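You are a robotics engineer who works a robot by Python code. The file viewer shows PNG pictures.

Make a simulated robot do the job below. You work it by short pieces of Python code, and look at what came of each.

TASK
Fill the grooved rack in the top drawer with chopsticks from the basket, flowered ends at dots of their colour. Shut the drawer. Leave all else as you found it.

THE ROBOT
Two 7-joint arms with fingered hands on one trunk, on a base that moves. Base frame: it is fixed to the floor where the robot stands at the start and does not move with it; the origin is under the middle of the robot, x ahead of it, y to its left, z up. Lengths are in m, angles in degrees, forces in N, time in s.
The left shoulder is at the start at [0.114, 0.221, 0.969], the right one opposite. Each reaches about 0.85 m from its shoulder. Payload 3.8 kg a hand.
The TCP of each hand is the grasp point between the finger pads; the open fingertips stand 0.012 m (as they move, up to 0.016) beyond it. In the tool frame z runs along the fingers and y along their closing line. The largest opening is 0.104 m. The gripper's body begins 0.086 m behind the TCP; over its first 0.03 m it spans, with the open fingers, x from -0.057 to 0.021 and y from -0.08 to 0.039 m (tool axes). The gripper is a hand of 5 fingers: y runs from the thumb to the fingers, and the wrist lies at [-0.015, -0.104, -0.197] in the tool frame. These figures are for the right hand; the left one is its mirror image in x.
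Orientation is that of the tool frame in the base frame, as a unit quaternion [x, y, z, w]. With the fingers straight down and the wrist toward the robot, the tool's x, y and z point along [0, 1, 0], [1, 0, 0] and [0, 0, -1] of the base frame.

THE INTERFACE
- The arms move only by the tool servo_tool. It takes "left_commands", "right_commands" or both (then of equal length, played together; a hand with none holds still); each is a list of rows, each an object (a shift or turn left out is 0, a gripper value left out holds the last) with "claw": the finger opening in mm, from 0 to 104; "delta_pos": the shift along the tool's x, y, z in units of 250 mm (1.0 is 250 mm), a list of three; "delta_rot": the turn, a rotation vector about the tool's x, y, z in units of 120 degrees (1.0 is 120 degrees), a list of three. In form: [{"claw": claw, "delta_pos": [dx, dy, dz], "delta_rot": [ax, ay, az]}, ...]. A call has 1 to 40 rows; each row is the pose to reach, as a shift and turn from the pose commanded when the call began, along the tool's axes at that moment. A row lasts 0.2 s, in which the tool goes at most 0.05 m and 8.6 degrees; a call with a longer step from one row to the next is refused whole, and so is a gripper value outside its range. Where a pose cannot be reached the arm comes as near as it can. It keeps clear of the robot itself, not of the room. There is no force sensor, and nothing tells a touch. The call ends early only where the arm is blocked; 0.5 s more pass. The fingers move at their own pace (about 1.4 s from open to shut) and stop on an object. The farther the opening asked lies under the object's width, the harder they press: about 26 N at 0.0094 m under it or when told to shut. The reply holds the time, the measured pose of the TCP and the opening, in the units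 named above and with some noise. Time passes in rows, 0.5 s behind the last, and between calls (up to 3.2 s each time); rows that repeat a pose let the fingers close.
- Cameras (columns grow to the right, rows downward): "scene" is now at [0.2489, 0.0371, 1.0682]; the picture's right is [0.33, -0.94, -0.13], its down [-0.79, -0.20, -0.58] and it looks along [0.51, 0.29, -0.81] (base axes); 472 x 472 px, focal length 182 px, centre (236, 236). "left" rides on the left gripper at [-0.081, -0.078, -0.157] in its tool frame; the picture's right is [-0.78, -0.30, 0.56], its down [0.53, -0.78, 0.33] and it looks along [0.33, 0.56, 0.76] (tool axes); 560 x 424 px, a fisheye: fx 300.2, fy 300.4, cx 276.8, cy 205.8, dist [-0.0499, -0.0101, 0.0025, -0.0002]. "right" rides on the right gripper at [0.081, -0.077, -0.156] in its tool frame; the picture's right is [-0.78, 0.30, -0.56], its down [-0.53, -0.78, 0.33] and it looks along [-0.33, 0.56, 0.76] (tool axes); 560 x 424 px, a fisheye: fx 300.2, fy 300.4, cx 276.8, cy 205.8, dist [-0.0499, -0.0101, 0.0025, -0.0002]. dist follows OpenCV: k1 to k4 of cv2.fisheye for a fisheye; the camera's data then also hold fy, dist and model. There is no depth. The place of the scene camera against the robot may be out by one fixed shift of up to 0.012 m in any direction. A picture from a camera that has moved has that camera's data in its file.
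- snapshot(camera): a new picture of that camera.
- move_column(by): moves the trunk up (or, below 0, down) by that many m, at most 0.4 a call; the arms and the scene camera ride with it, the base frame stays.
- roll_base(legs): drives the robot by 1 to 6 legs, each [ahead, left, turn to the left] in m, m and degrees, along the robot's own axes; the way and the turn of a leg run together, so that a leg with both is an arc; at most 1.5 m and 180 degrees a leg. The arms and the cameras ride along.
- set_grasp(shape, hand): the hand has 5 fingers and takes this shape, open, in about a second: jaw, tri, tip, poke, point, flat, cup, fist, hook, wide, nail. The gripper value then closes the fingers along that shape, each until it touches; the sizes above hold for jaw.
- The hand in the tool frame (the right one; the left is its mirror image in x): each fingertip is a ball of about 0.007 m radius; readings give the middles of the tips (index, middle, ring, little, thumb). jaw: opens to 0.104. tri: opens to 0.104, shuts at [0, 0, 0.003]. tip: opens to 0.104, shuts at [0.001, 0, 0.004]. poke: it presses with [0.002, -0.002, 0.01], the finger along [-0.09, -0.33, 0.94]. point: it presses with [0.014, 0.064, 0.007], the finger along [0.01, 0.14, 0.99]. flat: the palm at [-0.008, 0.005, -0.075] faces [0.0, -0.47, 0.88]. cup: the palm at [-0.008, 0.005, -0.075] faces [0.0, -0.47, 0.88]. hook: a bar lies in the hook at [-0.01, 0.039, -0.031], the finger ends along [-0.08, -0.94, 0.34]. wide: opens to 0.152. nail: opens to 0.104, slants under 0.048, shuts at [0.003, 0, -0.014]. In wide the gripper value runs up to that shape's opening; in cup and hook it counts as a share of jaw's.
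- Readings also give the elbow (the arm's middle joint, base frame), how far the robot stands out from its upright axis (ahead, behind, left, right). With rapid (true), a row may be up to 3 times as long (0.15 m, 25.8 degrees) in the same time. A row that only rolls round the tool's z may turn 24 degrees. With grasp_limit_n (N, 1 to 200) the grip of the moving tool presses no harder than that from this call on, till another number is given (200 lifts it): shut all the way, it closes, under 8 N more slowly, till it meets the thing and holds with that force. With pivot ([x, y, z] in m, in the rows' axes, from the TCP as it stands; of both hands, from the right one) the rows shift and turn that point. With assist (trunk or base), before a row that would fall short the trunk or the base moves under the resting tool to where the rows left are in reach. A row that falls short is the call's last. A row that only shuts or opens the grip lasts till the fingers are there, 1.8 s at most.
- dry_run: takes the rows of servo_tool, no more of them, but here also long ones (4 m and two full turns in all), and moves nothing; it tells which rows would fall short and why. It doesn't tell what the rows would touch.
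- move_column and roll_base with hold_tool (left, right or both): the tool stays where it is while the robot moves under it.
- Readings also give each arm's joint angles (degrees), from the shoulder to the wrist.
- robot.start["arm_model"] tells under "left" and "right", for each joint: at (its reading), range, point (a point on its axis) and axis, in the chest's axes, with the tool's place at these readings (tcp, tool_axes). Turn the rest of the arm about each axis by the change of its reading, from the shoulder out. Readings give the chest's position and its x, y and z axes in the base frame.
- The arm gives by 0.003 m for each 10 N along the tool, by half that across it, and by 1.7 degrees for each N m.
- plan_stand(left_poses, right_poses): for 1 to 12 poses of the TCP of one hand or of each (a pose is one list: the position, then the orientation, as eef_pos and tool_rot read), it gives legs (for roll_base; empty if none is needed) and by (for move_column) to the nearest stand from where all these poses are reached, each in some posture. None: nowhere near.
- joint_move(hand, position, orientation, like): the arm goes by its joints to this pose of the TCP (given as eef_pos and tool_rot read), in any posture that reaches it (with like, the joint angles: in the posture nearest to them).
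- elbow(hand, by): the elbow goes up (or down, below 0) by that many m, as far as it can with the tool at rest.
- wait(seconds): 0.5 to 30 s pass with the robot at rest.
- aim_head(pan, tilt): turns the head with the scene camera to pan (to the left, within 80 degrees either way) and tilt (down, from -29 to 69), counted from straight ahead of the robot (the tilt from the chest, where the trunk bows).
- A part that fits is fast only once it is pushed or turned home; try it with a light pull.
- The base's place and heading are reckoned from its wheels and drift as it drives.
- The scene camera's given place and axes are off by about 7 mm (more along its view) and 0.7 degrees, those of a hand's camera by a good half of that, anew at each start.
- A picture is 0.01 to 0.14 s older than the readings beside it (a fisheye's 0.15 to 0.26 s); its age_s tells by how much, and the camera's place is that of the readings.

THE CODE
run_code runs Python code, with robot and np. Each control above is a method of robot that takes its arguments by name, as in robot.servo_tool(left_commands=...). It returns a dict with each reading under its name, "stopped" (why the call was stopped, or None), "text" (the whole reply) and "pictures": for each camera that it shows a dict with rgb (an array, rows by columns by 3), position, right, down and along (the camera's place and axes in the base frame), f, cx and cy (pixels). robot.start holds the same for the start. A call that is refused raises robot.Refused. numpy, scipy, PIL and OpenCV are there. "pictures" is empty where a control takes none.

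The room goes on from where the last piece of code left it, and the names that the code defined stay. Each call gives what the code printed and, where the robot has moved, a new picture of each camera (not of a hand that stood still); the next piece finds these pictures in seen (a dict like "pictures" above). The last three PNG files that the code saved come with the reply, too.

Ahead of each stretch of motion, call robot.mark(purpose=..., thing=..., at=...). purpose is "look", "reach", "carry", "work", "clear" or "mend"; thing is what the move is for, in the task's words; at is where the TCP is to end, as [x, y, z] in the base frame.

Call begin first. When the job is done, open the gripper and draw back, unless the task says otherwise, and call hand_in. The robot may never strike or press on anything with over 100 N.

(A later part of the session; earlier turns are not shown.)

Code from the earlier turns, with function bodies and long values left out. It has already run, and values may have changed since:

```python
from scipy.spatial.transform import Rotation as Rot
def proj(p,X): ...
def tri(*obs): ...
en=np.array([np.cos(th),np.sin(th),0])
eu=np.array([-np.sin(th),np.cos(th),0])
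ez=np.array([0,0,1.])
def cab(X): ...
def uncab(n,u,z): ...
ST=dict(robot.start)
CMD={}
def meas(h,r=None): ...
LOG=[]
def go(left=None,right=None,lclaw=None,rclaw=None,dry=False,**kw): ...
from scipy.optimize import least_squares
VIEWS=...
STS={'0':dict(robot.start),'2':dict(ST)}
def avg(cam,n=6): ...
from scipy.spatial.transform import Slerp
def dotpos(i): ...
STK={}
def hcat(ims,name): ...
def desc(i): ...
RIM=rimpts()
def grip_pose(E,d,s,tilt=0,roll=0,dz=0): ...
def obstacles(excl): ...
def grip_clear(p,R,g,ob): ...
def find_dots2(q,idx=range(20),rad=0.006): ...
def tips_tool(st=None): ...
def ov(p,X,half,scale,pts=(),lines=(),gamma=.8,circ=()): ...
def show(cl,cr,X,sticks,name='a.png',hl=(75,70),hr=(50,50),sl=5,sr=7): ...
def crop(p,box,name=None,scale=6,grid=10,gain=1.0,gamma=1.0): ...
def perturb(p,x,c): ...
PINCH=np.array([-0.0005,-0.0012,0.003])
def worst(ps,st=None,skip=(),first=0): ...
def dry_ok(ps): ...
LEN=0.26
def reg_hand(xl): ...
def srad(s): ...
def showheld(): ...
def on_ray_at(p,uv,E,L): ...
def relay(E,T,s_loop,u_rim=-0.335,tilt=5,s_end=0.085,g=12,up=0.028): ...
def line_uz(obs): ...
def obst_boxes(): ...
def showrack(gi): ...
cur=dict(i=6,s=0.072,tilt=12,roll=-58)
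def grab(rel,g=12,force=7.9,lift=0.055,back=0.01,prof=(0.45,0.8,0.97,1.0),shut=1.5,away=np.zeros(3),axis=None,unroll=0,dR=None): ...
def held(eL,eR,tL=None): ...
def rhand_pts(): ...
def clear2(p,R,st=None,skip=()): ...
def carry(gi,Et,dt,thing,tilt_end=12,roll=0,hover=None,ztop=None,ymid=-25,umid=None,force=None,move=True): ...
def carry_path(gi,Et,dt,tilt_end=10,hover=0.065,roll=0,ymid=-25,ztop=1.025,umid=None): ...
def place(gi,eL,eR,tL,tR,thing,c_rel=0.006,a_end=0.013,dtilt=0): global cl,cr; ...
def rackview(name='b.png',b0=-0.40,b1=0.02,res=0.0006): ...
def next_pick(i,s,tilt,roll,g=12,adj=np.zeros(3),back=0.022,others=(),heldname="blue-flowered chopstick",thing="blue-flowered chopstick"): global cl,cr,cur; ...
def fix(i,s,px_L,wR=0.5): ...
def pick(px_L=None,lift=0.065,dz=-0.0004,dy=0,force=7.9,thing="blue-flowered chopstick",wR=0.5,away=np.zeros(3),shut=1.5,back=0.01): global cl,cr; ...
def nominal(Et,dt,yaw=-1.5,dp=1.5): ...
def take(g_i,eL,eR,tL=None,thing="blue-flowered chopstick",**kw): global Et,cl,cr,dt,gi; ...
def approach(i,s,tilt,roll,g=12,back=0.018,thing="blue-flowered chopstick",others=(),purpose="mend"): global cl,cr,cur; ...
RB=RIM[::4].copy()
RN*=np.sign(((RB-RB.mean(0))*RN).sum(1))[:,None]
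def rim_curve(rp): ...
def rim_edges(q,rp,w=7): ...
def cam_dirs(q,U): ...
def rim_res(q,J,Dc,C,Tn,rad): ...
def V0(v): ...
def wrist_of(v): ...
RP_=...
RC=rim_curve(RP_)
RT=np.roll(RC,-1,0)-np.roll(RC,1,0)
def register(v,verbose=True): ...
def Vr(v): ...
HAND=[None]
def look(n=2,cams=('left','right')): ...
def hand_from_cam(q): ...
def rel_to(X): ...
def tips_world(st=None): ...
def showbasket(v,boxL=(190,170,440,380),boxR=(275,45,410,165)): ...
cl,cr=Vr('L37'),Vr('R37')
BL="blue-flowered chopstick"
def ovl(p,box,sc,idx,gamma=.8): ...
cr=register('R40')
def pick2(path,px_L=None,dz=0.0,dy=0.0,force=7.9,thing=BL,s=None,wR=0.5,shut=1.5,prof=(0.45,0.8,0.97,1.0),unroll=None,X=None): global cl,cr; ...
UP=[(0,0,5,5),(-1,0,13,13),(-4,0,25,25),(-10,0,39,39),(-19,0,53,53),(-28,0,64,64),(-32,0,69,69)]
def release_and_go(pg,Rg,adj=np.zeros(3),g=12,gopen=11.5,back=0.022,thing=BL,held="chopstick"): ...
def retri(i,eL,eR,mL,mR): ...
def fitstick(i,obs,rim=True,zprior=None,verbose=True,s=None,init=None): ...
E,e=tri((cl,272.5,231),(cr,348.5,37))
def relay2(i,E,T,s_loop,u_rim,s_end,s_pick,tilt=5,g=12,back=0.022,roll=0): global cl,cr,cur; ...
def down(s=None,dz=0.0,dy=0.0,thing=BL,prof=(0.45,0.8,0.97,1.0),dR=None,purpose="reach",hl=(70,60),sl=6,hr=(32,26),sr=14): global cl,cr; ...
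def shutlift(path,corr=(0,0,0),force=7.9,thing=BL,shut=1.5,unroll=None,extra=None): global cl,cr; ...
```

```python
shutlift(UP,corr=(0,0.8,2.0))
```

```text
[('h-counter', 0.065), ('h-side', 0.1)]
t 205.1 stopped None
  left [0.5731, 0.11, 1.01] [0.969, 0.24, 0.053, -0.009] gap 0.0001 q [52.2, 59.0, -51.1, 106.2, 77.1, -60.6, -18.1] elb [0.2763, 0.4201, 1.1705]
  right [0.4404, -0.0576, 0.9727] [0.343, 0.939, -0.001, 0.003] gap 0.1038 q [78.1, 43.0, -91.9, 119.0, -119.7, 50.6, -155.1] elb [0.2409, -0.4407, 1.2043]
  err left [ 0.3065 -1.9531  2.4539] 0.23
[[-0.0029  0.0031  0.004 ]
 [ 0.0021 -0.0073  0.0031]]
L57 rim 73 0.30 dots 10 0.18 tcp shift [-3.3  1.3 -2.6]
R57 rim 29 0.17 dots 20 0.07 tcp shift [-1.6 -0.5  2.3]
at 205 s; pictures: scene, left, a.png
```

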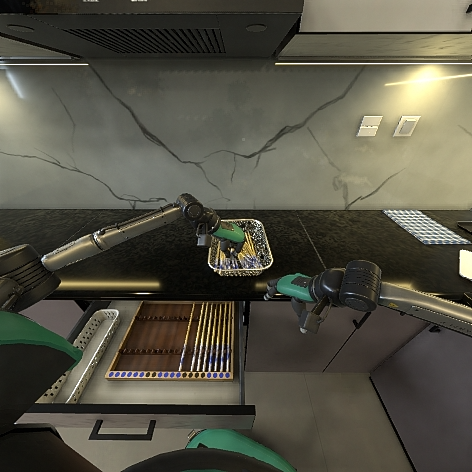

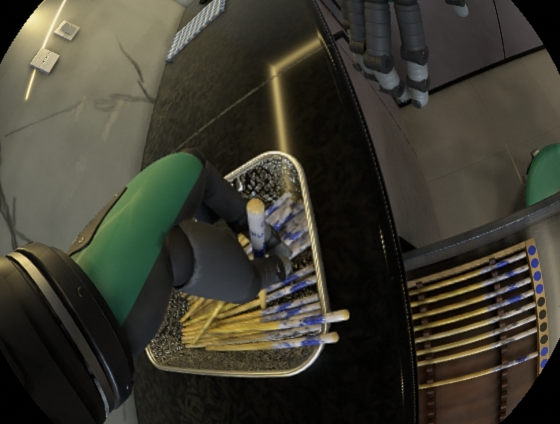

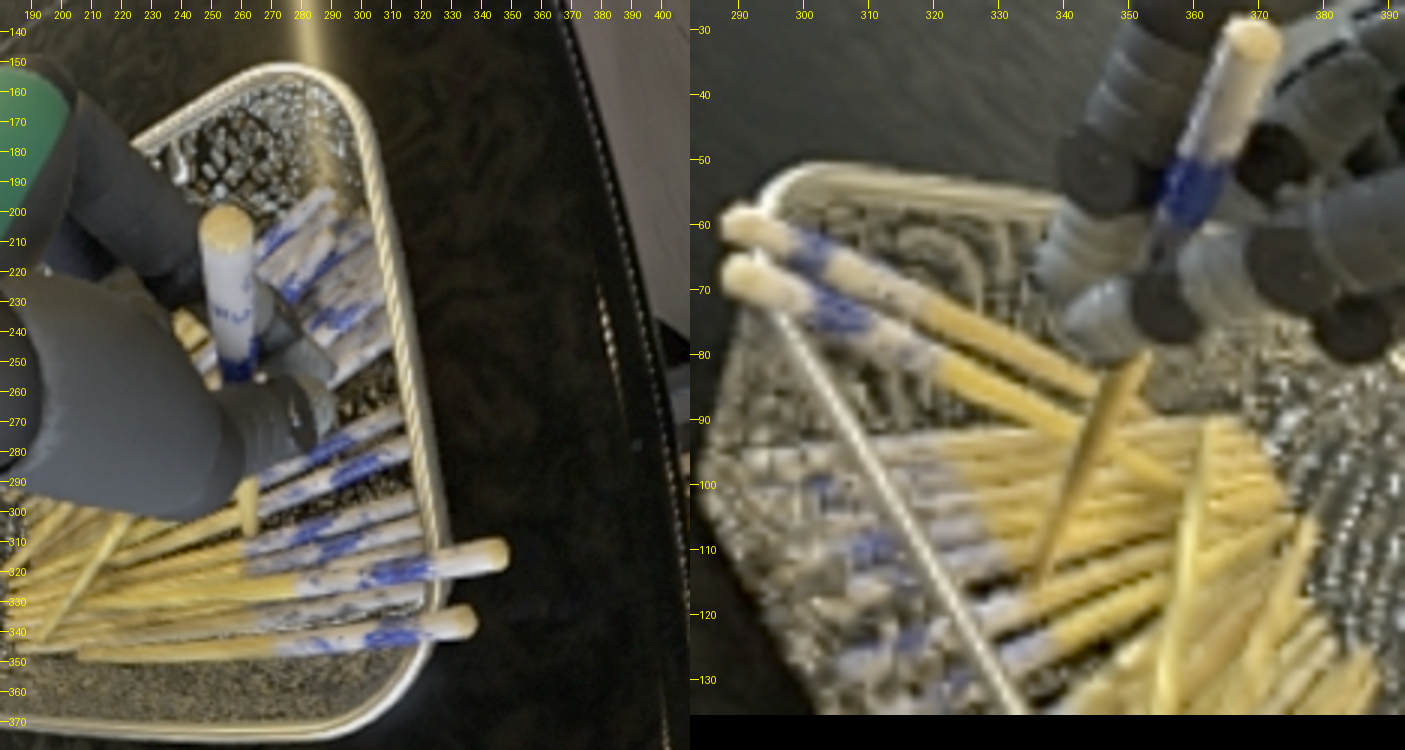

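```python
E,e=tri((cl,255,205),(cr,369,32)); T,e2=tri((cl,263,307),(cr,336,116.5)); print(cab(E),e,cab(T),e2,np.linalg.norm(T-E))
STK[2]=(E,(T-E)/np.linalg.norm(T-E)); desc(2)
p,R=HAND[0]; Et_=R.inv().apply(E-p); dt_=R.inv().apply(STK[2][1]); print(Et_,dt_,'hand',cab(p))
for s in(0.04,0.05,0.06,0.07,0.08): print(s,Et_+dt_*s)
print(np.array(ST['left_fingertips']))
show(cl,cr,p,[STK[2]],hl=(75,75),sl=5.6,hr=(45,50),sr=8.4)
print(LOG[-1]['text'])
```

```text
[-0.0266 -0.2711  1.069 ] [0.0004, 0.0004] [ 0.1478 -0.2588  0.8785] [0.0061, 0.0061] 0.2584816007030047
2 [-0.0266 -0.2711  1.069 ] yaw 4.0 slope 47.5 tip [ 0.1488 -0.2587  0.8774]
[-0.0323 -0.0083 -0.0646] [0.5793 0.1305 0.8046] hand [ 0.0134 -0.2691  1.0082]
0.04 [-0.0091 -0.0031 -0.0324]
0.05 [-0.0033 -0.0018 -0.0244]
0.06 [ 0.0025 -0.0005 -0.0163]
0.07 [ 0.0083  0.0008 -0.0083]
0.08 [ 0.0141  0.0021 -0.0003]
[[-0.0029  0.0031  0.004 ]
 [ 0.0083 -0.0034 -0.0569]
 [ 0.0239 -0.0061 -0.0642]
 [ 0.0359 -0.0069 -0.0693]
 [ 0.0021 -0.0073  0.0031]]
clock: 205.1
left_eef_pos: [0.5731, 0.11, 1.01]
left_tool_rot: [0.969, 0.24, 0.053, -0.009]
left_finger_gap: 0.0001
left_shape: tip
left_fingertips: [[-0.0029, 0.0031, 0.004], [0.0083, -0.0034, -0.0569], [0.0239, -0.0061, -0.0642], [0.0359, -0.0069, -0.0693], [0.0021, -0.0073, 0.0031]]
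left_joint angles: [52.2, 59.0, -51.1, 106.2, 77.1, -60.6, -18.1]
left_elbow: [0.2763, 0.4201, 1.1705]
right_eef_pos: [0.4404, -0.0576, 0.9727]
right_tool_rot: [0.343, 0.939, -0.001, 0.003]
right_finger_gap: 0.1038
right_shape: jaw
right_fingertips: [[0.0054, 0.0581, 0.0024], [-0.0107, 0.0586, 0.0034], [-0.0274, 0.0583, 0.0007], [-0.0431, 0.057, -0.0193], [-0.0005, -0.059, 0.0019]]
right_joint angles: [78.1, 43.0, -91.9, 119.0, -119.7, 50.6, -155.1]
right_elbow: [0.2409, -0.4407, 1.2043]
left joints allow a turn about the tool's z of: [160.0, -170.0]
trunk travel left (down, up): [-0.337, 0.119]
robot x, y, heading: [0.0471, -0.014, -8.0]
stands out: [0.558, 0.368, 0.537, 0.457]
chest position: [0.0312, -0.0087, 1.2657]
chest axes: [[0.9897, -0.1373, -0.0397], [0.1374, 0.9905, -0.0001], [0.0393, -0.0054, 0.9992]]
head pan, tilt: [20.5, 34.1]
at 205 s; pictures: a.png
```

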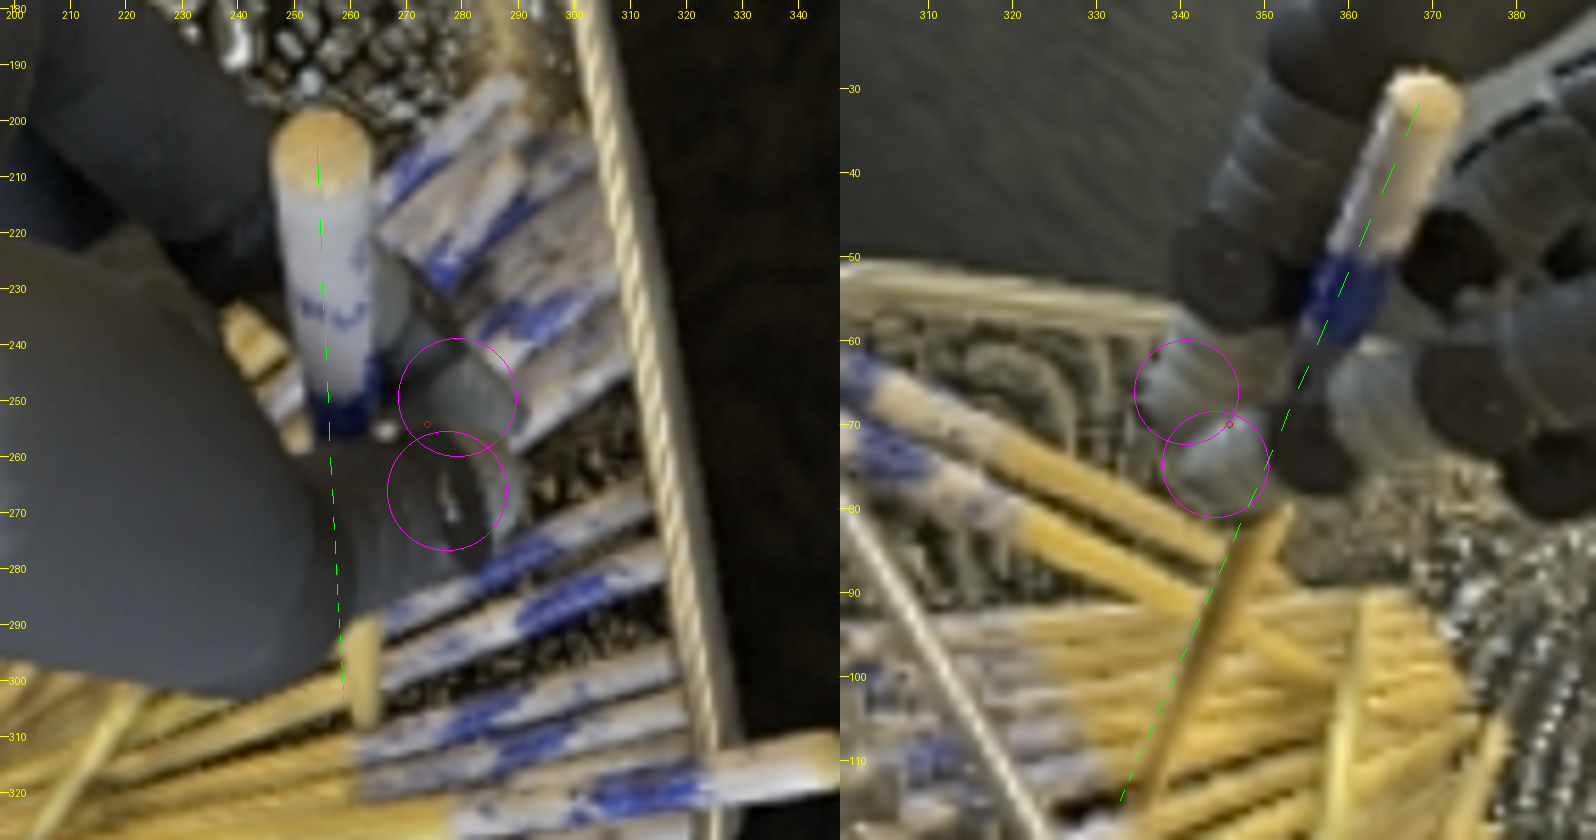

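```python
cl,cr=look(3); sc=avg('scene',3)
hcat([crop(cl,(190,170,350,350),None,4.4,10,gamma=.8),crop(cr,(285,15,395,140),None,6.4,10,gamma=.9),crop(sc,(200,200,280,285),None,6,10)],'c.png')
```

```text
L58 rim 72 0.31 dots 10 0.18 tcp shift [-3.3  1.3 -2.7]
R58 rim 39 0.16 dots 20 0.06 tcp shift [-1.8 -0.5  2.3]
at 205 s; pictures: c.png
```

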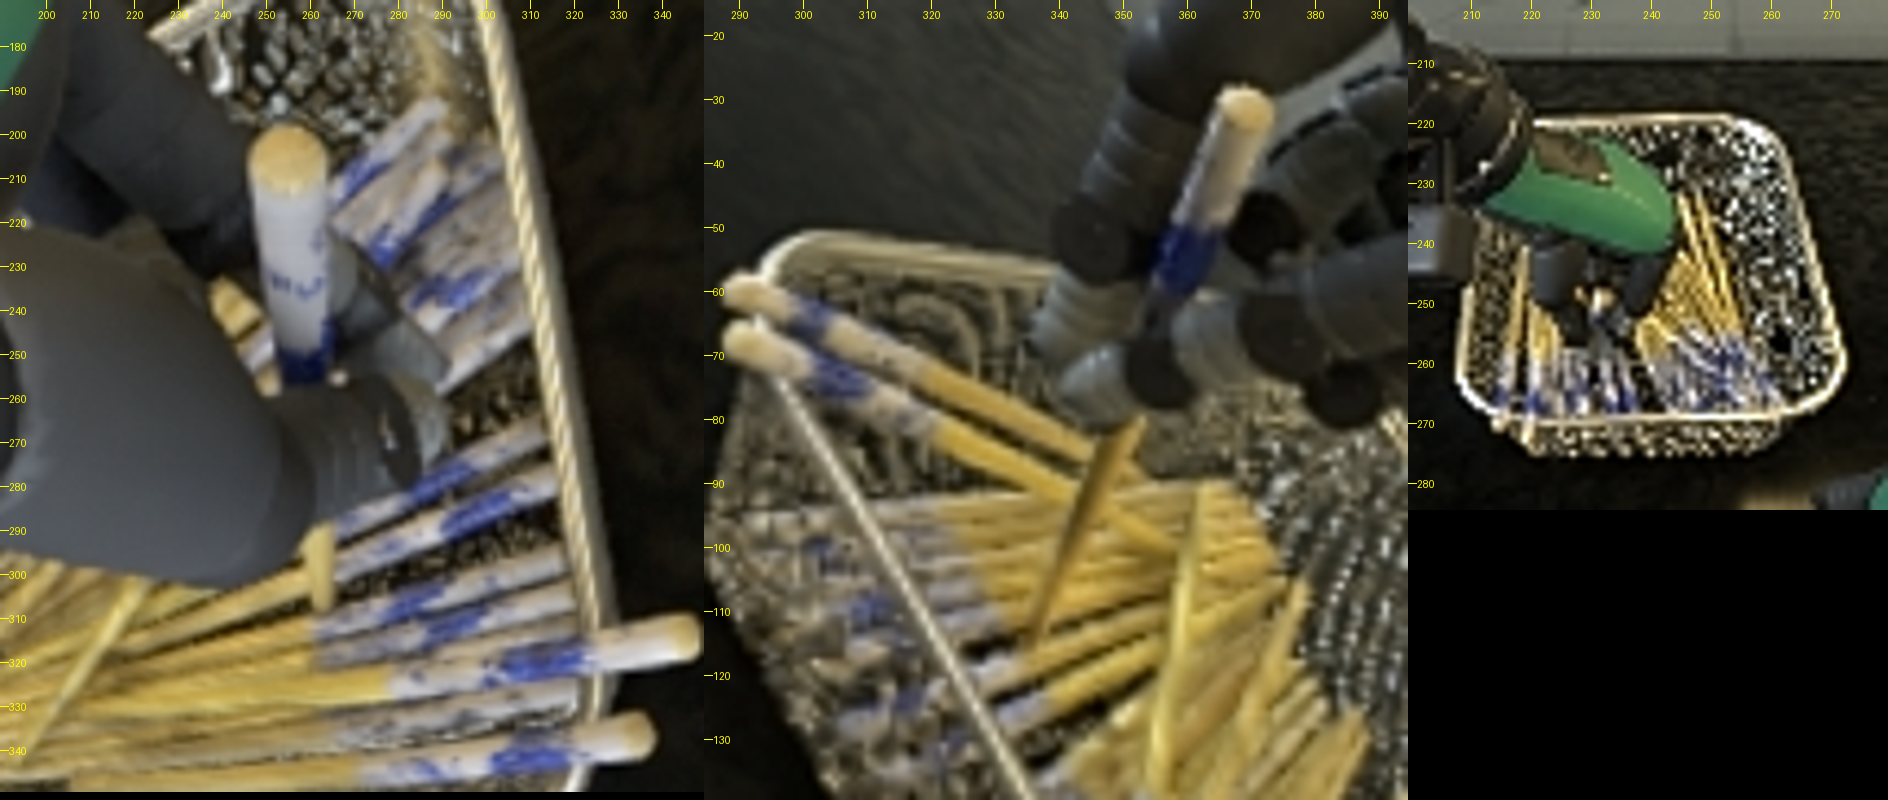

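```python
fitstick(2,[(cl,255,205,0),(cr,369,32,0),(cl,263,306.5,LEN),(cr,351,81,None),(cr,336,115,None)],rim=False,s=0.065)
print(RP_, RC.shape, RIM.shape)
a=VIEWS['R53'][1]['rgb'].astype(float); b=VIEWS['R58'][1]['rgb'].astype(float)
ga=a.mean(2); gb=b.mean(2); im=np.stack([ga,gb,gb],2)
hcat([crop(im,(270,35,450,200),None,5,10,gamma=.7),crop(im,(60,0,240,215),None,4,10,gamma=.7)],'c.png')
```

```text
2 [-0.0239 -0.2723  1.0681] yaw 3.4 slope 47.8 tip [ 0.1504 -0.2619  0.8753]
 chi 6.92 moved [ 2.4 -1.7 -1.2] rel [ 0.0075  0.0037 -0.014 ]
[-0.0022 -0.0036 -0.0004  0.0015  0.0002 -0.0006 -0.0017 -0.0028 -0.0039 -0.005  -0.0061 -0.0064 -0.0026  0.0039  0.0042  0.003   0.0019  0.0009 -0.001
 -0.0045 -0.0041 -0.0032 -0.0043 -0.0054 -0.0056 -0.0059 -0.007  -0.008  -0.0086 -0.005   0.0009  0.0052  0.0016  0.0009  0.0003 -0.0012 -0.0001  0.0052] (131, 3) (524, 3)
at 205 s; pictures: c.png
```

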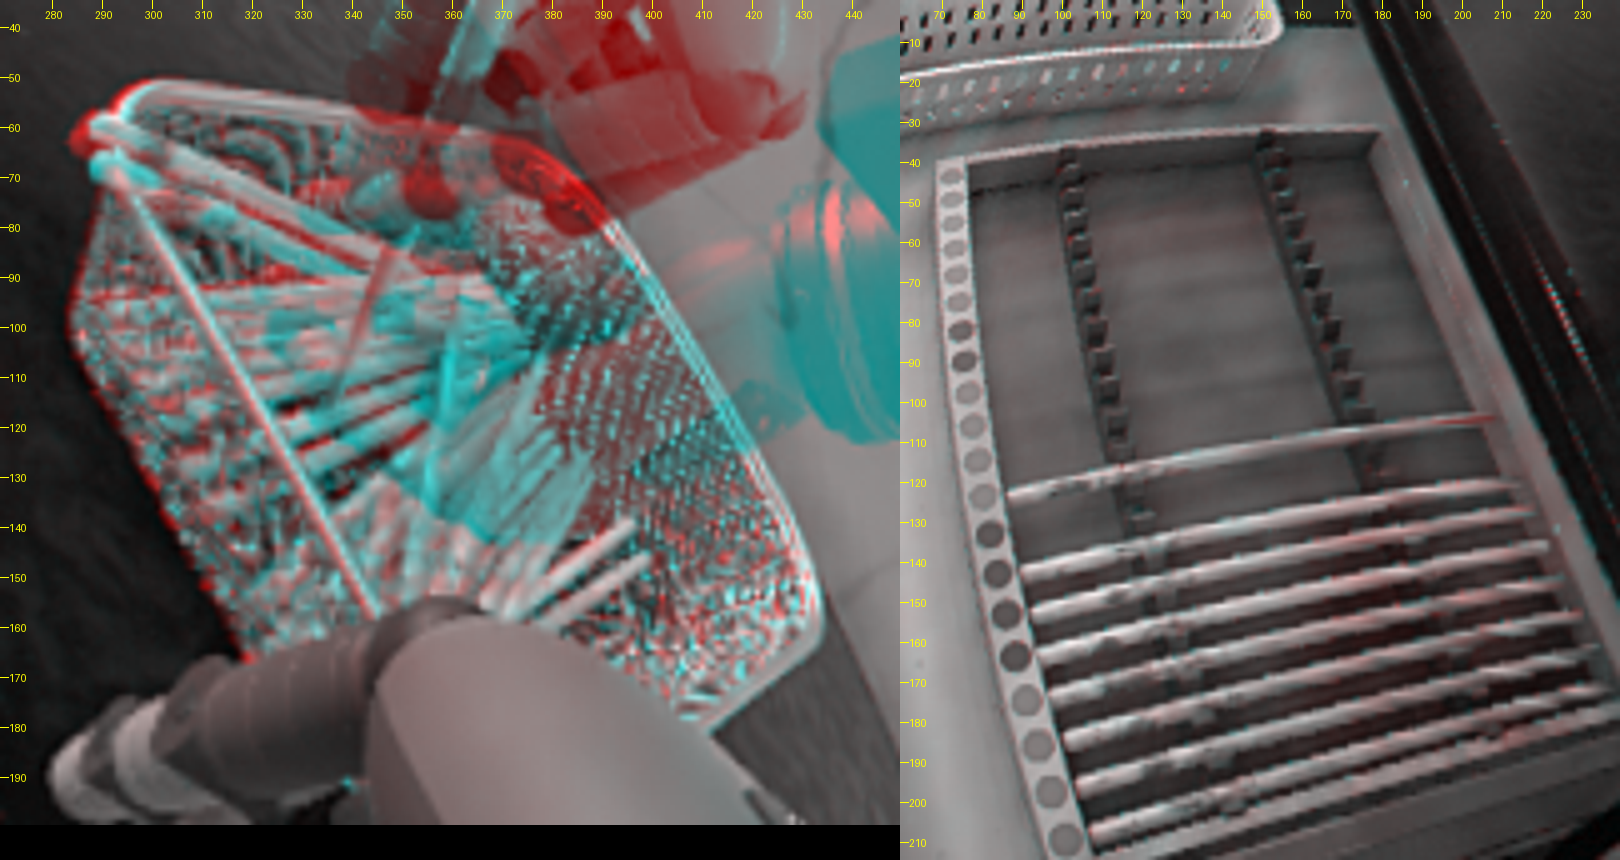

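```python
def refit_basket(views):
    global RC,RT,RN,RIM,BK
    data=[]
    for v in views:
        base=V0(v); q=Vr(v); e=rim_edges(q,RP_,4); dd=find_dots2(base,rad=0.007); dd=dd if len(dd)>=3 else {}
        data.append((base,wrist_of(v),np.array([k[0] for k in e],int),cam_dirs(q,[k[1] for k in e]),np.array([dotpos(i) for i in dd]),np.array(list(dd.values()))))
    c=RC.mean(0)
    def f(x,parts=False):
        W=Rot.from_rotvec(ez*x[2]); C=c+W.apply(RC-c)+x[0]*en+x[1]*eu; Tn=W.apply(RT); o=[x[:2]/0.01,x[2:3]/0.05]; rr=[]
        for k,(base,wr,J,Dc,Xd,Ud) in enumerate(data):
            y=x[3+6*k:9+6*k]; q=perturb(base,y,wr); o+=[y[:3]/0.0013,y[3:]/np.radians(0.3)]
            r_=rim_res(q,J,Dc,C,Tn,RP_[-1]); o.append(r_/0.4); rr.append(np.median(np.abs(r_)))
            if len(Xd): o.append(((proj(q,Xd)-Ud)/0.4).ravel())
        return rr if parts else np.concatenate(o)
    x=least_squares(f,np.zeros(3+6*len(data)),loss='soft_l1',x_scale=0.001).x
    print('basket dn,du mm',np.round(x[:2]*1000,2),'yaw',round(np.degrees(x[2]),2),np.round(f(x,True),2)); return x[:3],c
print(refit_basket(['L49','R49','L53','R53']))
print(refit_basket(['L54','R54']))
print(refit_basket(['L55','R55','L56','R56']))
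xb,cb=refit_basket(['L57','R57','L58','R58'])
```

```text
basket dn,du mm [-1.25 -0.28] yaw -0.21 [0.11 0.13 0.09 0.09]
(array([-0.0013, -0.0003, -0.0037]), array([0.7484, 0.1271, 0.9384]))
basket dn,du mm [-0.6  -0.47] yaw -0.18 [0.09 0.14]
(array([-0.0006, -0.0005, -0.0031]), array([0.7484, 0.1271, 0.9384]))
basket dn,du mm [-1.54 -0.78] yaw 0.46 [0.08 0.2  0.11 0.27]
(array([-0.0015, -0.0008,  0.008 ]), array([0.7484, 0.1271, 0.9384]))
basket dn,du mm [ 0.52 -0.89] yaw 0.41 [0.19 0.18 0.18 0.2 ]
at 205 s; pictures: none, as the robot has not moved
```

```python
def apply_basket(xb,c):
    global RC,RT,RN,RIM,RB
    W=Rot.from_rotvec(ez*xb[2]); mv=lambda X:c+W.apply(X-c)+xb[0]*en+xb[1]*eu
    RC=mv(RC); RB=mv(RB); RIM=mv(RIM); RT=W.apply(RT); RN=W.apply(RN)
apply_basket(xb,cb)
cl=register('L58'); cr=register('R58'); HAND[0]=hand_from_cam(cl)
fitstick(2,[(cl,255,205,0),(cr,369,32,0),(cl,263,306.5,LEN),(cr,351,81,None),(cr,336,115,None)],rim=False,s=0.065)
p,R=HAND[0]
hcat([ov(cl,p,(80,85),5,[STK[2][0]+STK[2][1]*LEN],[(STK[2][0],STK[2][0]+STK[2][1]*LEN)],circ=[(x,.007) for x in tips_world()]),ov(cr,STK[2][0]+STK[2][1]*0.1,(55,60),7,[STK[2][0]+STK[2][1]*LEN],[(STK[2][0],STK[2][0]+STK[2][1]*LEN)],circ=[(x,.007) for x in tips_world()])],'c.png')
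```

```text
L58 rim 71 0.21 dots 10 0.09 tcp shift [-2.8 -0.5 -2. ]
R58 rim 38 0.19 dots 20 0.08 tcp shift [-0.8 -0.9  2.5]
2 [-0.0246 -0.274   1.0688] yaw 3.8 slope 47.7 tip [ 0.1499 -0.2625  0.8764]
 chi 6.5 moved [-0.6 -1.4  0.8] rel [ 0.007   0.0029 -0.0142]
at 205 s; pictures: c.png
```

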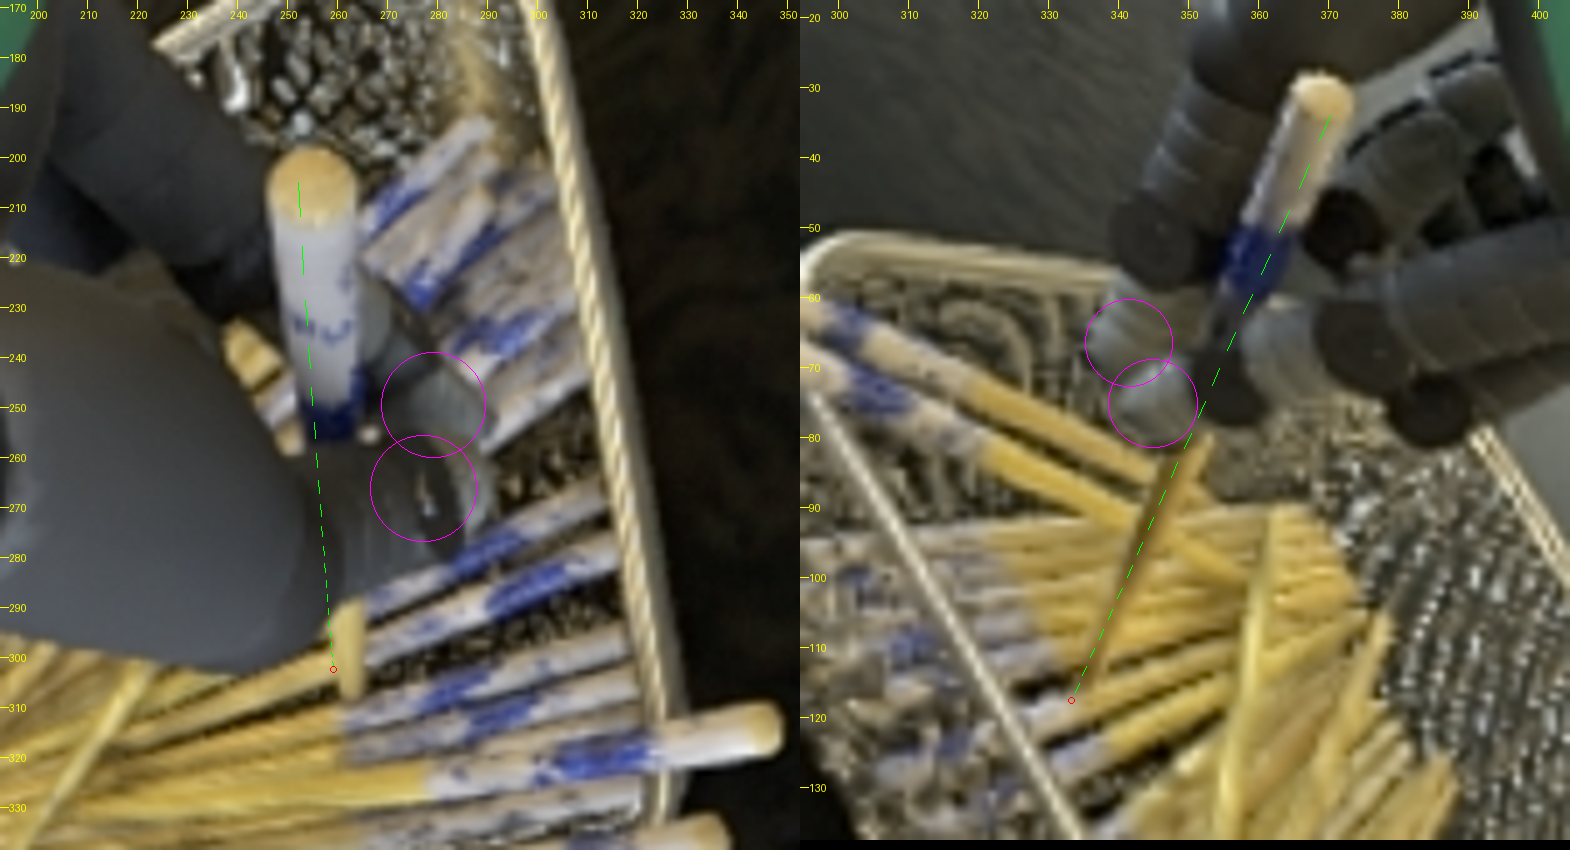

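```python
for a,b in[((266,291),(338.5,125)),((266,299),(334,119)),((260,312),(331.5,111)),((261,319),(329,106)),((347,315),(290,68.5)),((336,336.5),(290,60)),((277,323.5),(321.5,82)),((270,345),(319.5,73))]:
    X,e=tri((cl,*a),(cr,*b)); print(cab(X),e)
hcat([crop(cl,(225,270,325,350),None,9,10,gamma=.8),crop(cr,(310,75,370,135),None,13,10,gamma=1.0)],'c.png')
```

```text
[ 0.1378 -0.2779  0.8814] [0.0049, 0.0049]
[ 0.1372 -0.2667  0.8813] [0.0032, 0.0032]
[ 0.1488 -0.2506  0.8791] [0.0014, 0.0014]
[ 0.1465 -0.2415  0.881 ] [0.0015, 0.0015]
[-0.0051 -0.2281  0.9551] [0.002, 0.002]
[ 0.0063 -0.2126  0.9542] [0.0016, 0.0016]
[ 0.0791 -0.2304  0.9329] [0.0012, 0.0012]
[ 0.0941 -0.2095  0.929 ] [0.0016, 0.0016]
at 205 s; pictures: c.png
```

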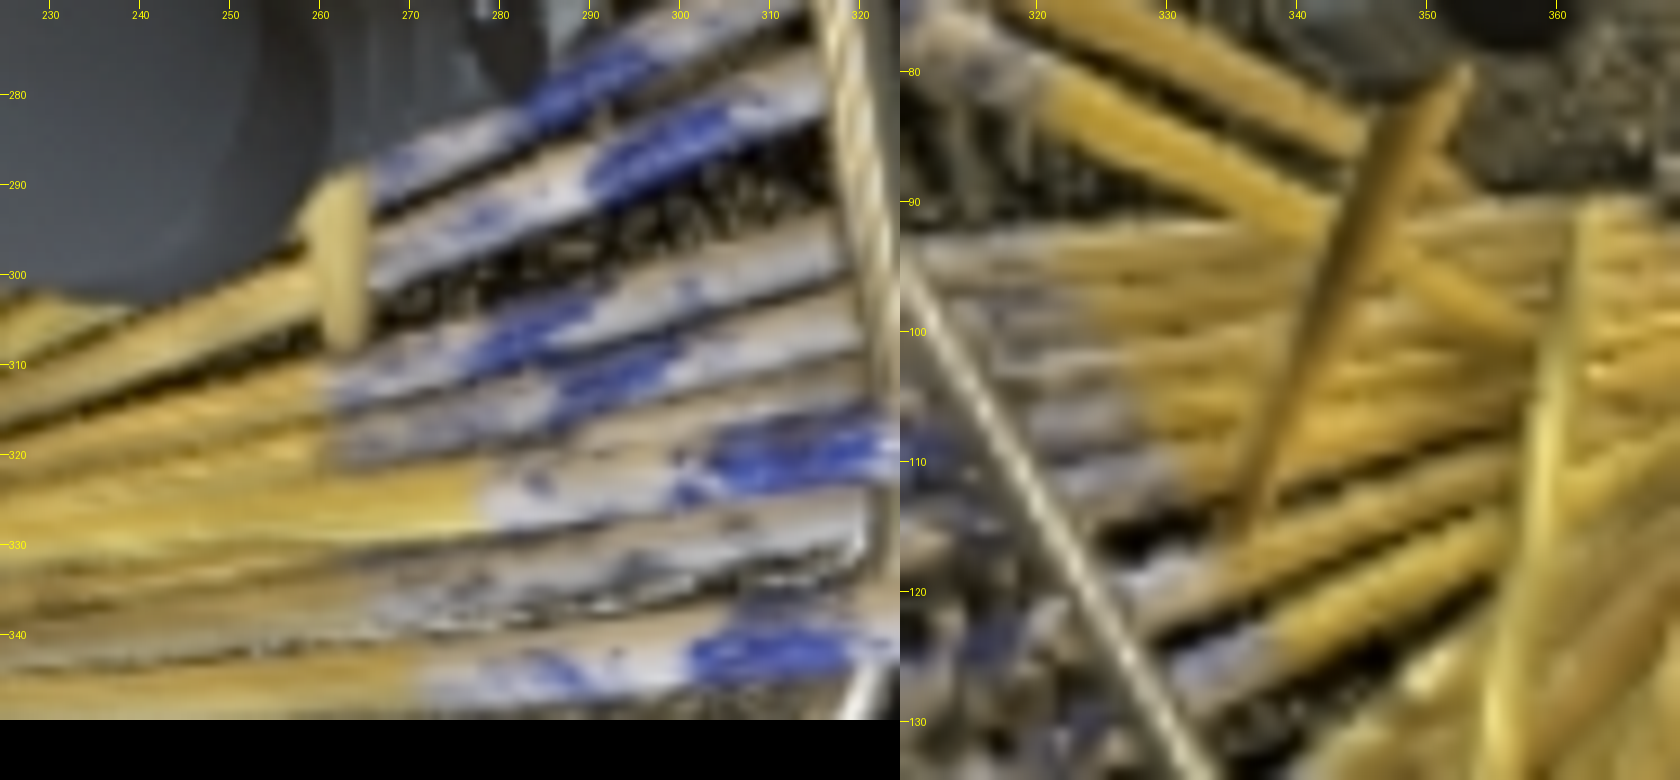

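```python
E,d=STK[2]; T0=uncab(0.148,-0.260,0.875); Ll=0.19; P0=T0-d*Ll; p0,R0=CMD['left']
def dirv(yaw,sl): return np.cos(np.radians(sl))*(np.cos(np.radians(yaw))*en+np.sin(np.radians(yaw))*eu)-np.sin(np.radians(sl))*ez
push=dirv(8,0)
ps=[(p0+(T0+push*f-dirv(y,sl)*Ll-P0),R0) for sl,y,f in[(46,4,0),(42.5,5,0),(38.5,6,0),(35,7,0.002),(33.2,8,0.008),(32.5,8,0.017),(32.2,8,0.025)]]
print([np.round(cab(p),3) for p,R in ps]); print(min(grip_clear(p,R,0,obstacles([2]))[0] for p,R in ps))
robot.mark(purpose="mend",thing=BL,at=list(ps[-1][0])); go(left=ps); cl,cr=look()
hcat([crop(cl,(170,160,370,360),None,4.2,10,gamma=.8),crop(cr,(275,20,395,140),None,7,10,gamma=.9)],'c.png')
```

```text
[array([ 0.01 , -0.272,  1.004]), array([ 0.002, -0.275,  0.995]), array([-0.007, -0.278,  0.985]), array([-0.011, -0.281,  0.976]), array([-0.008, -0.283,  0.971]), array([-0.001, -0.282,  0.969]), array([ 0.007, -0.281,  0.968])]
0.02204280889236088
t 206.9 stopped None
  left [0.5688, 0.1002, 0.9704] [0.969, 0.24, 0.052, -0.009] gap 0.0001 q [48.8, 57.2, -53.1, 105.3, 73.2, -56.6, -17.6] elb [0.2737, 0.419, 1.1514]
  right [0.4404, -0.0576, 0.9726] [0.343, 0.939, -0.001, 0.003] gap 0.1038 q [78.1, 42.9, -91.9, 119.0, -119.8, 50.6, -155.1] elb [0.2409, -0.4407, 1.2043]
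  err left [ 0.6016 -0.0811  2.1918] 0.17
L59 rim 41 0.08 dots 3 0.05 tcp shift [-6.4 -0.1 -0.5]
R59 rim 35 0.19 dots 20 0.08 tcp shift [-0.9 -1.   2.6]
at 207 s; pictures: scene, left, c.png
```

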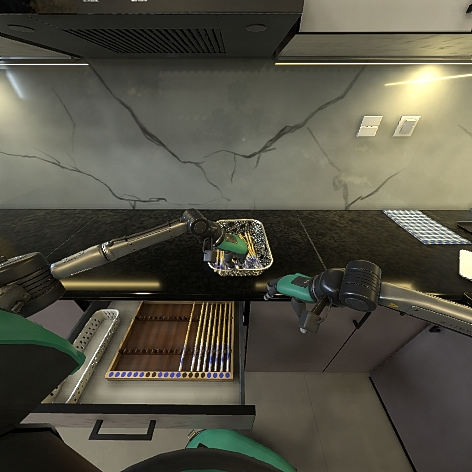

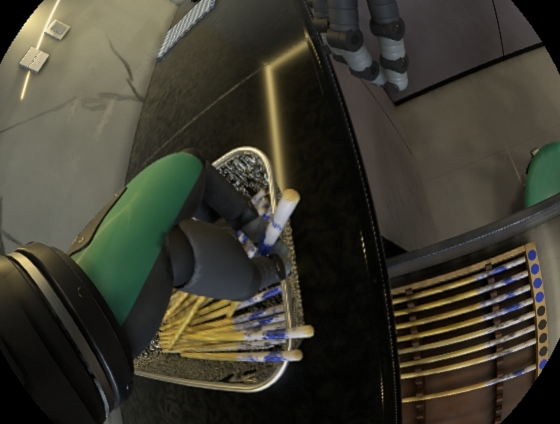

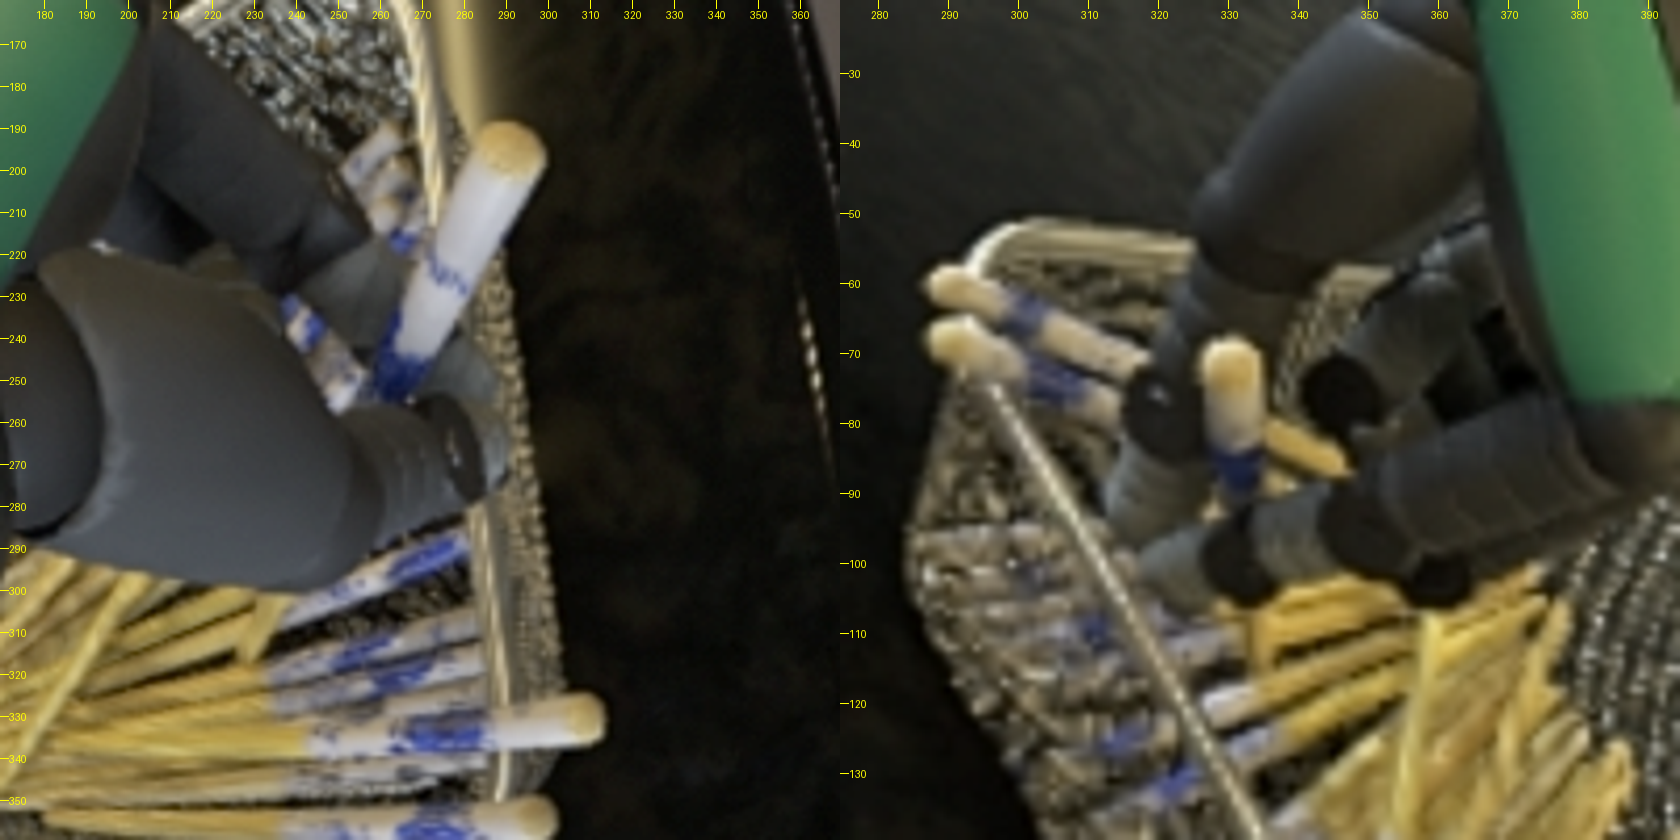

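```python
def loopinfo(i,eL,eR,tL=None,more=(),zt=0.876):
    E,e=tri((cl,*eL),(cr,*eR))
    if tL is not None: T=on_ray_at(cl,tL,E,LEN); STK[i]=(E,(T-E)/LEN)
    print('E',cab(E),e); desc(i); p,R=HAND[0]; Et_=R.inv().apply(E-p); dt_=R.inv().apply(STK[i][1]); tp=tips_tool().mean(0); s=(tp-Et_)@dt_; print('s at the tips %.3f'%s,'offset',Et_+dt_*s-tp,'hand',cab(p))
loopinfo(2,(291.5,195),(330,71),(229,316))
print(proj(cr,STK[2][0]+STK[2][1]*LEN))
```

```text
E [-0.0485 -0.2869  1.022 ] [0.0018, 0.0018]
2 [-0.0485 -0.2869  1.022 ] yaw 8.6 slope 35.3 tip [ 0.1612 -0.2552  0.8716]
s at the tips 0.075 offset [ 0.0094  0.0015 -0.0107] hand [ 0.0035 -0.2804  0.9706]
[332.8088 115.3063]
at 207 s; pictures: none, as the robot has not moved
```

```python
E,d=STK[2]; T0=E+d*LEN; Ll=0.185; P0=T0-d*Ll; p0,R0=CMD['left']
ps=[(p0+(T0+push*f-dirv(8.6,sl)*Ll-P0),R0) for sl,f in[(34.5,0.006),(33.2,0.017),(32,0.03),(30.5,0.043),(28.5,0.055),(26.5,0.063),(25.5,0.066)]]
print([np.round(cab(p),3) for p,R in ps]); print(min(grip_clear(p-0.003*en,R,0,obstacles([2]))[0] for p,R in ps))
go(left=ps); cl,cr=look()
hcat([crop(cl,(170,160,370,360),None,4.2,10,gamma=.8),crop(cr,(275,20,395,140),None,7,10,gamma=.9)],'c.png')
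```

```text
[array([ 0.011, -0.281,  0.966]), array([ 0.02 , -0.28 ,  0.962]), array([ 0.031, -0.278,  0.959]), array([ 0.041, -0.277,  0.955]), array([ 0.05 , -0.275,  0.949]), array([ 0.055, -0.275,  0.944]), array([ 0.056, -0.275,  0.941])]
0.005015027755959697
t 208.6 stopped None
  left [0.615, 0.1169, 0.9426] [0.969, 0.24, 0.052, -0.009] gap 0.0001 q [50.0, 51.3, -53.2, 91.1, 76.4, -55.4, -28.5] elb [0.2901, 0.3935, 1.1418]
  right [0.4404, -0.0575, 0.9726] [0.343, 0.939, -0.001, 0.003] gap 0.1038 q [78.1, 42.9, -91.9, 119.0, -119.8, 50.6, -155.1] elb [0.2409, -0.4407, 1.2043]
  err left [-0.1663 -0.2918  1.7764] 0.17
L60 rim 61 0.08 dots 0 0.00 tcp shift [-2.7 -0.1  3.1]
R60 rim 28 0.12 dots 20 0.07 tcp shift [-0.8 -0.9  2.5]
at 209 s; pictures: scene, left, c.png
```

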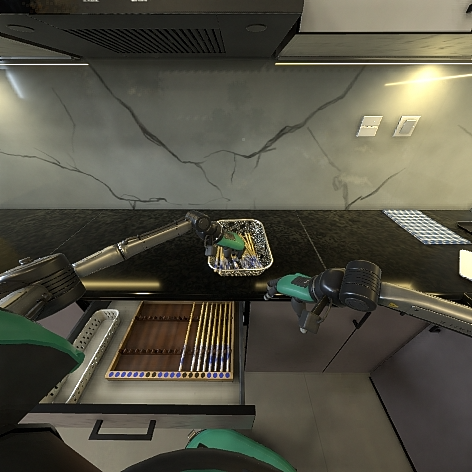

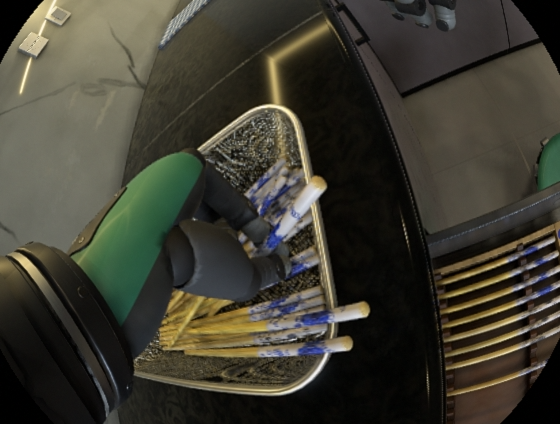

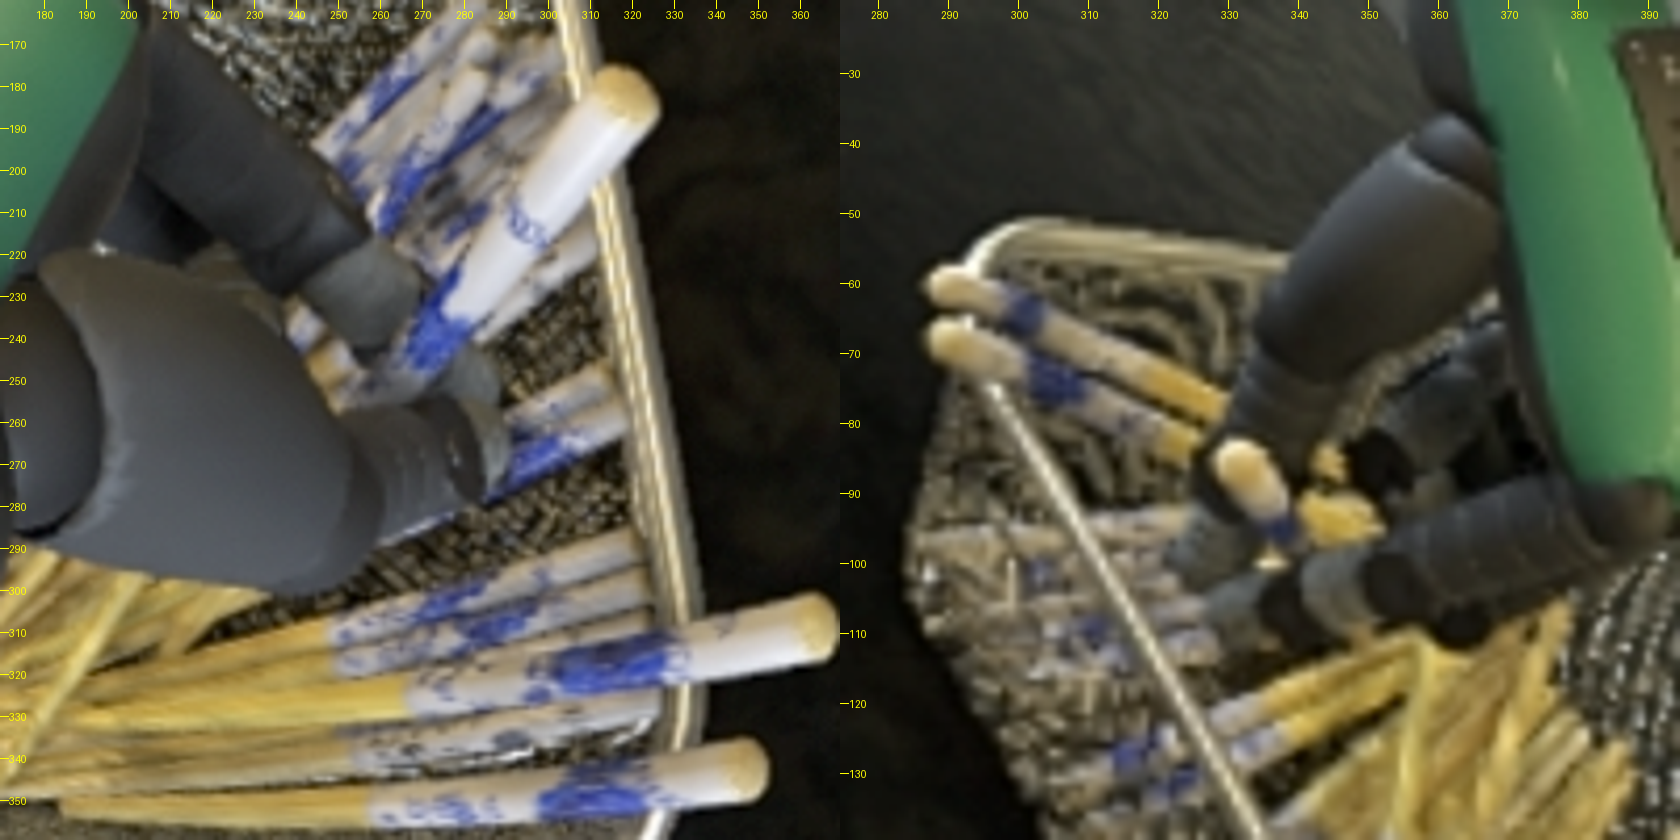

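```python
loopinfo(2,(319,182),(331.5,85.5),(211,314))
for r in LOG:
    if r.get('left_shape')=='nail': print(r['clock'],r['left_finger_gap'],r['left_fingertips'])
print([k for k in STS if STS[k].get('left_shape')=='nail'])
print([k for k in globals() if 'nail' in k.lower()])
```

```text
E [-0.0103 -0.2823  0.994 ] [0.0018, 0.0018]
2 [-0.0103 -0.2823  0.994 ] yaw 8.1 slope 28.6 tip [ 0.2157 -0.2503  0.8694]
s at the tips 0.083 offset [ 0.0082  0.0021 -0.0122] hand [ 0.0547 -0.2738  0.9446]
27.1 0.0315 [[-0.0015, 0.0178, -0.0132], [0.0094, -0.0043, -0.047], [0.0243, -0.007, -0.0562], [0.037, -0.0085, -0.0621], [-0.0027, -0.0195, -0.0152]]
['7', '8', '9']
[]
at 209 s; pictures: none, as the robot has not moved
```

```python
for k in '789': print(k,STS[k]['left_finger_gap'],STS[k]['left_fingertips'],STS[k]['left_eef_pos'],STS[k]['left_tool_rot'],[v for v in VIEWS if v[1:]==k])
ims=[]
for v in [v for v in VIEWS if v[1:] in('7','8','9') and v[0]=='R'][:2]:
    q=V0(v); c=proj(q,meas('left',STS[v[1:]])[0]); x,y=int(c[0]),int(c[1]); ims.append(crop(q,(x-50,y-60,x+60,y+50),None,5.5,10,gamma=.55))
ims.append(crop(V0('L7'),(170,140,350,330),None,3.6,10,gamma=.55))
hcat(ims,'c.png')
```

```text
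7 0.0988 [[-0.0004, 0.0581, 0.0031], [0.009, -0.0031, -0.0425], [0.0245, -0.0083, -0.0513], [0.0372, -0.0095, -0.0568], [-0.0003, -0.0593, 0.0019]] [0.3731, 0.2653, 0.8498] [0.976, 0.174, 0.128, -0.022] ['L7']
8 0.1034 [[-0.0001, 0.0582, 0.0019], [0.0094, -0.0043, -0.047], [0.0243, -0.007, -0.0562], [0.037, -0.0085, -0.0621], [0.0005, -0.0609, 0.0022]] [0.4671, 0.1613, 1.0289] [0.992, 0.103, 0.072, -0.009] ['L8']
9 0.0159 [[-0.003, 0.0142, -0.014], [0.0092, -0.0039, -0.0477], [0.0243, -0.007, -0.0562], [0.0358, -0.0078, -0.0612], [-0.0023, -0.0161, -0.0147]] [0.5981, 0.1242, 1.0162] [0.994, 0.104, 0.043, -0.004] ['S9', 'R9', 'L9']
at 209 s; pictures: c.png
```

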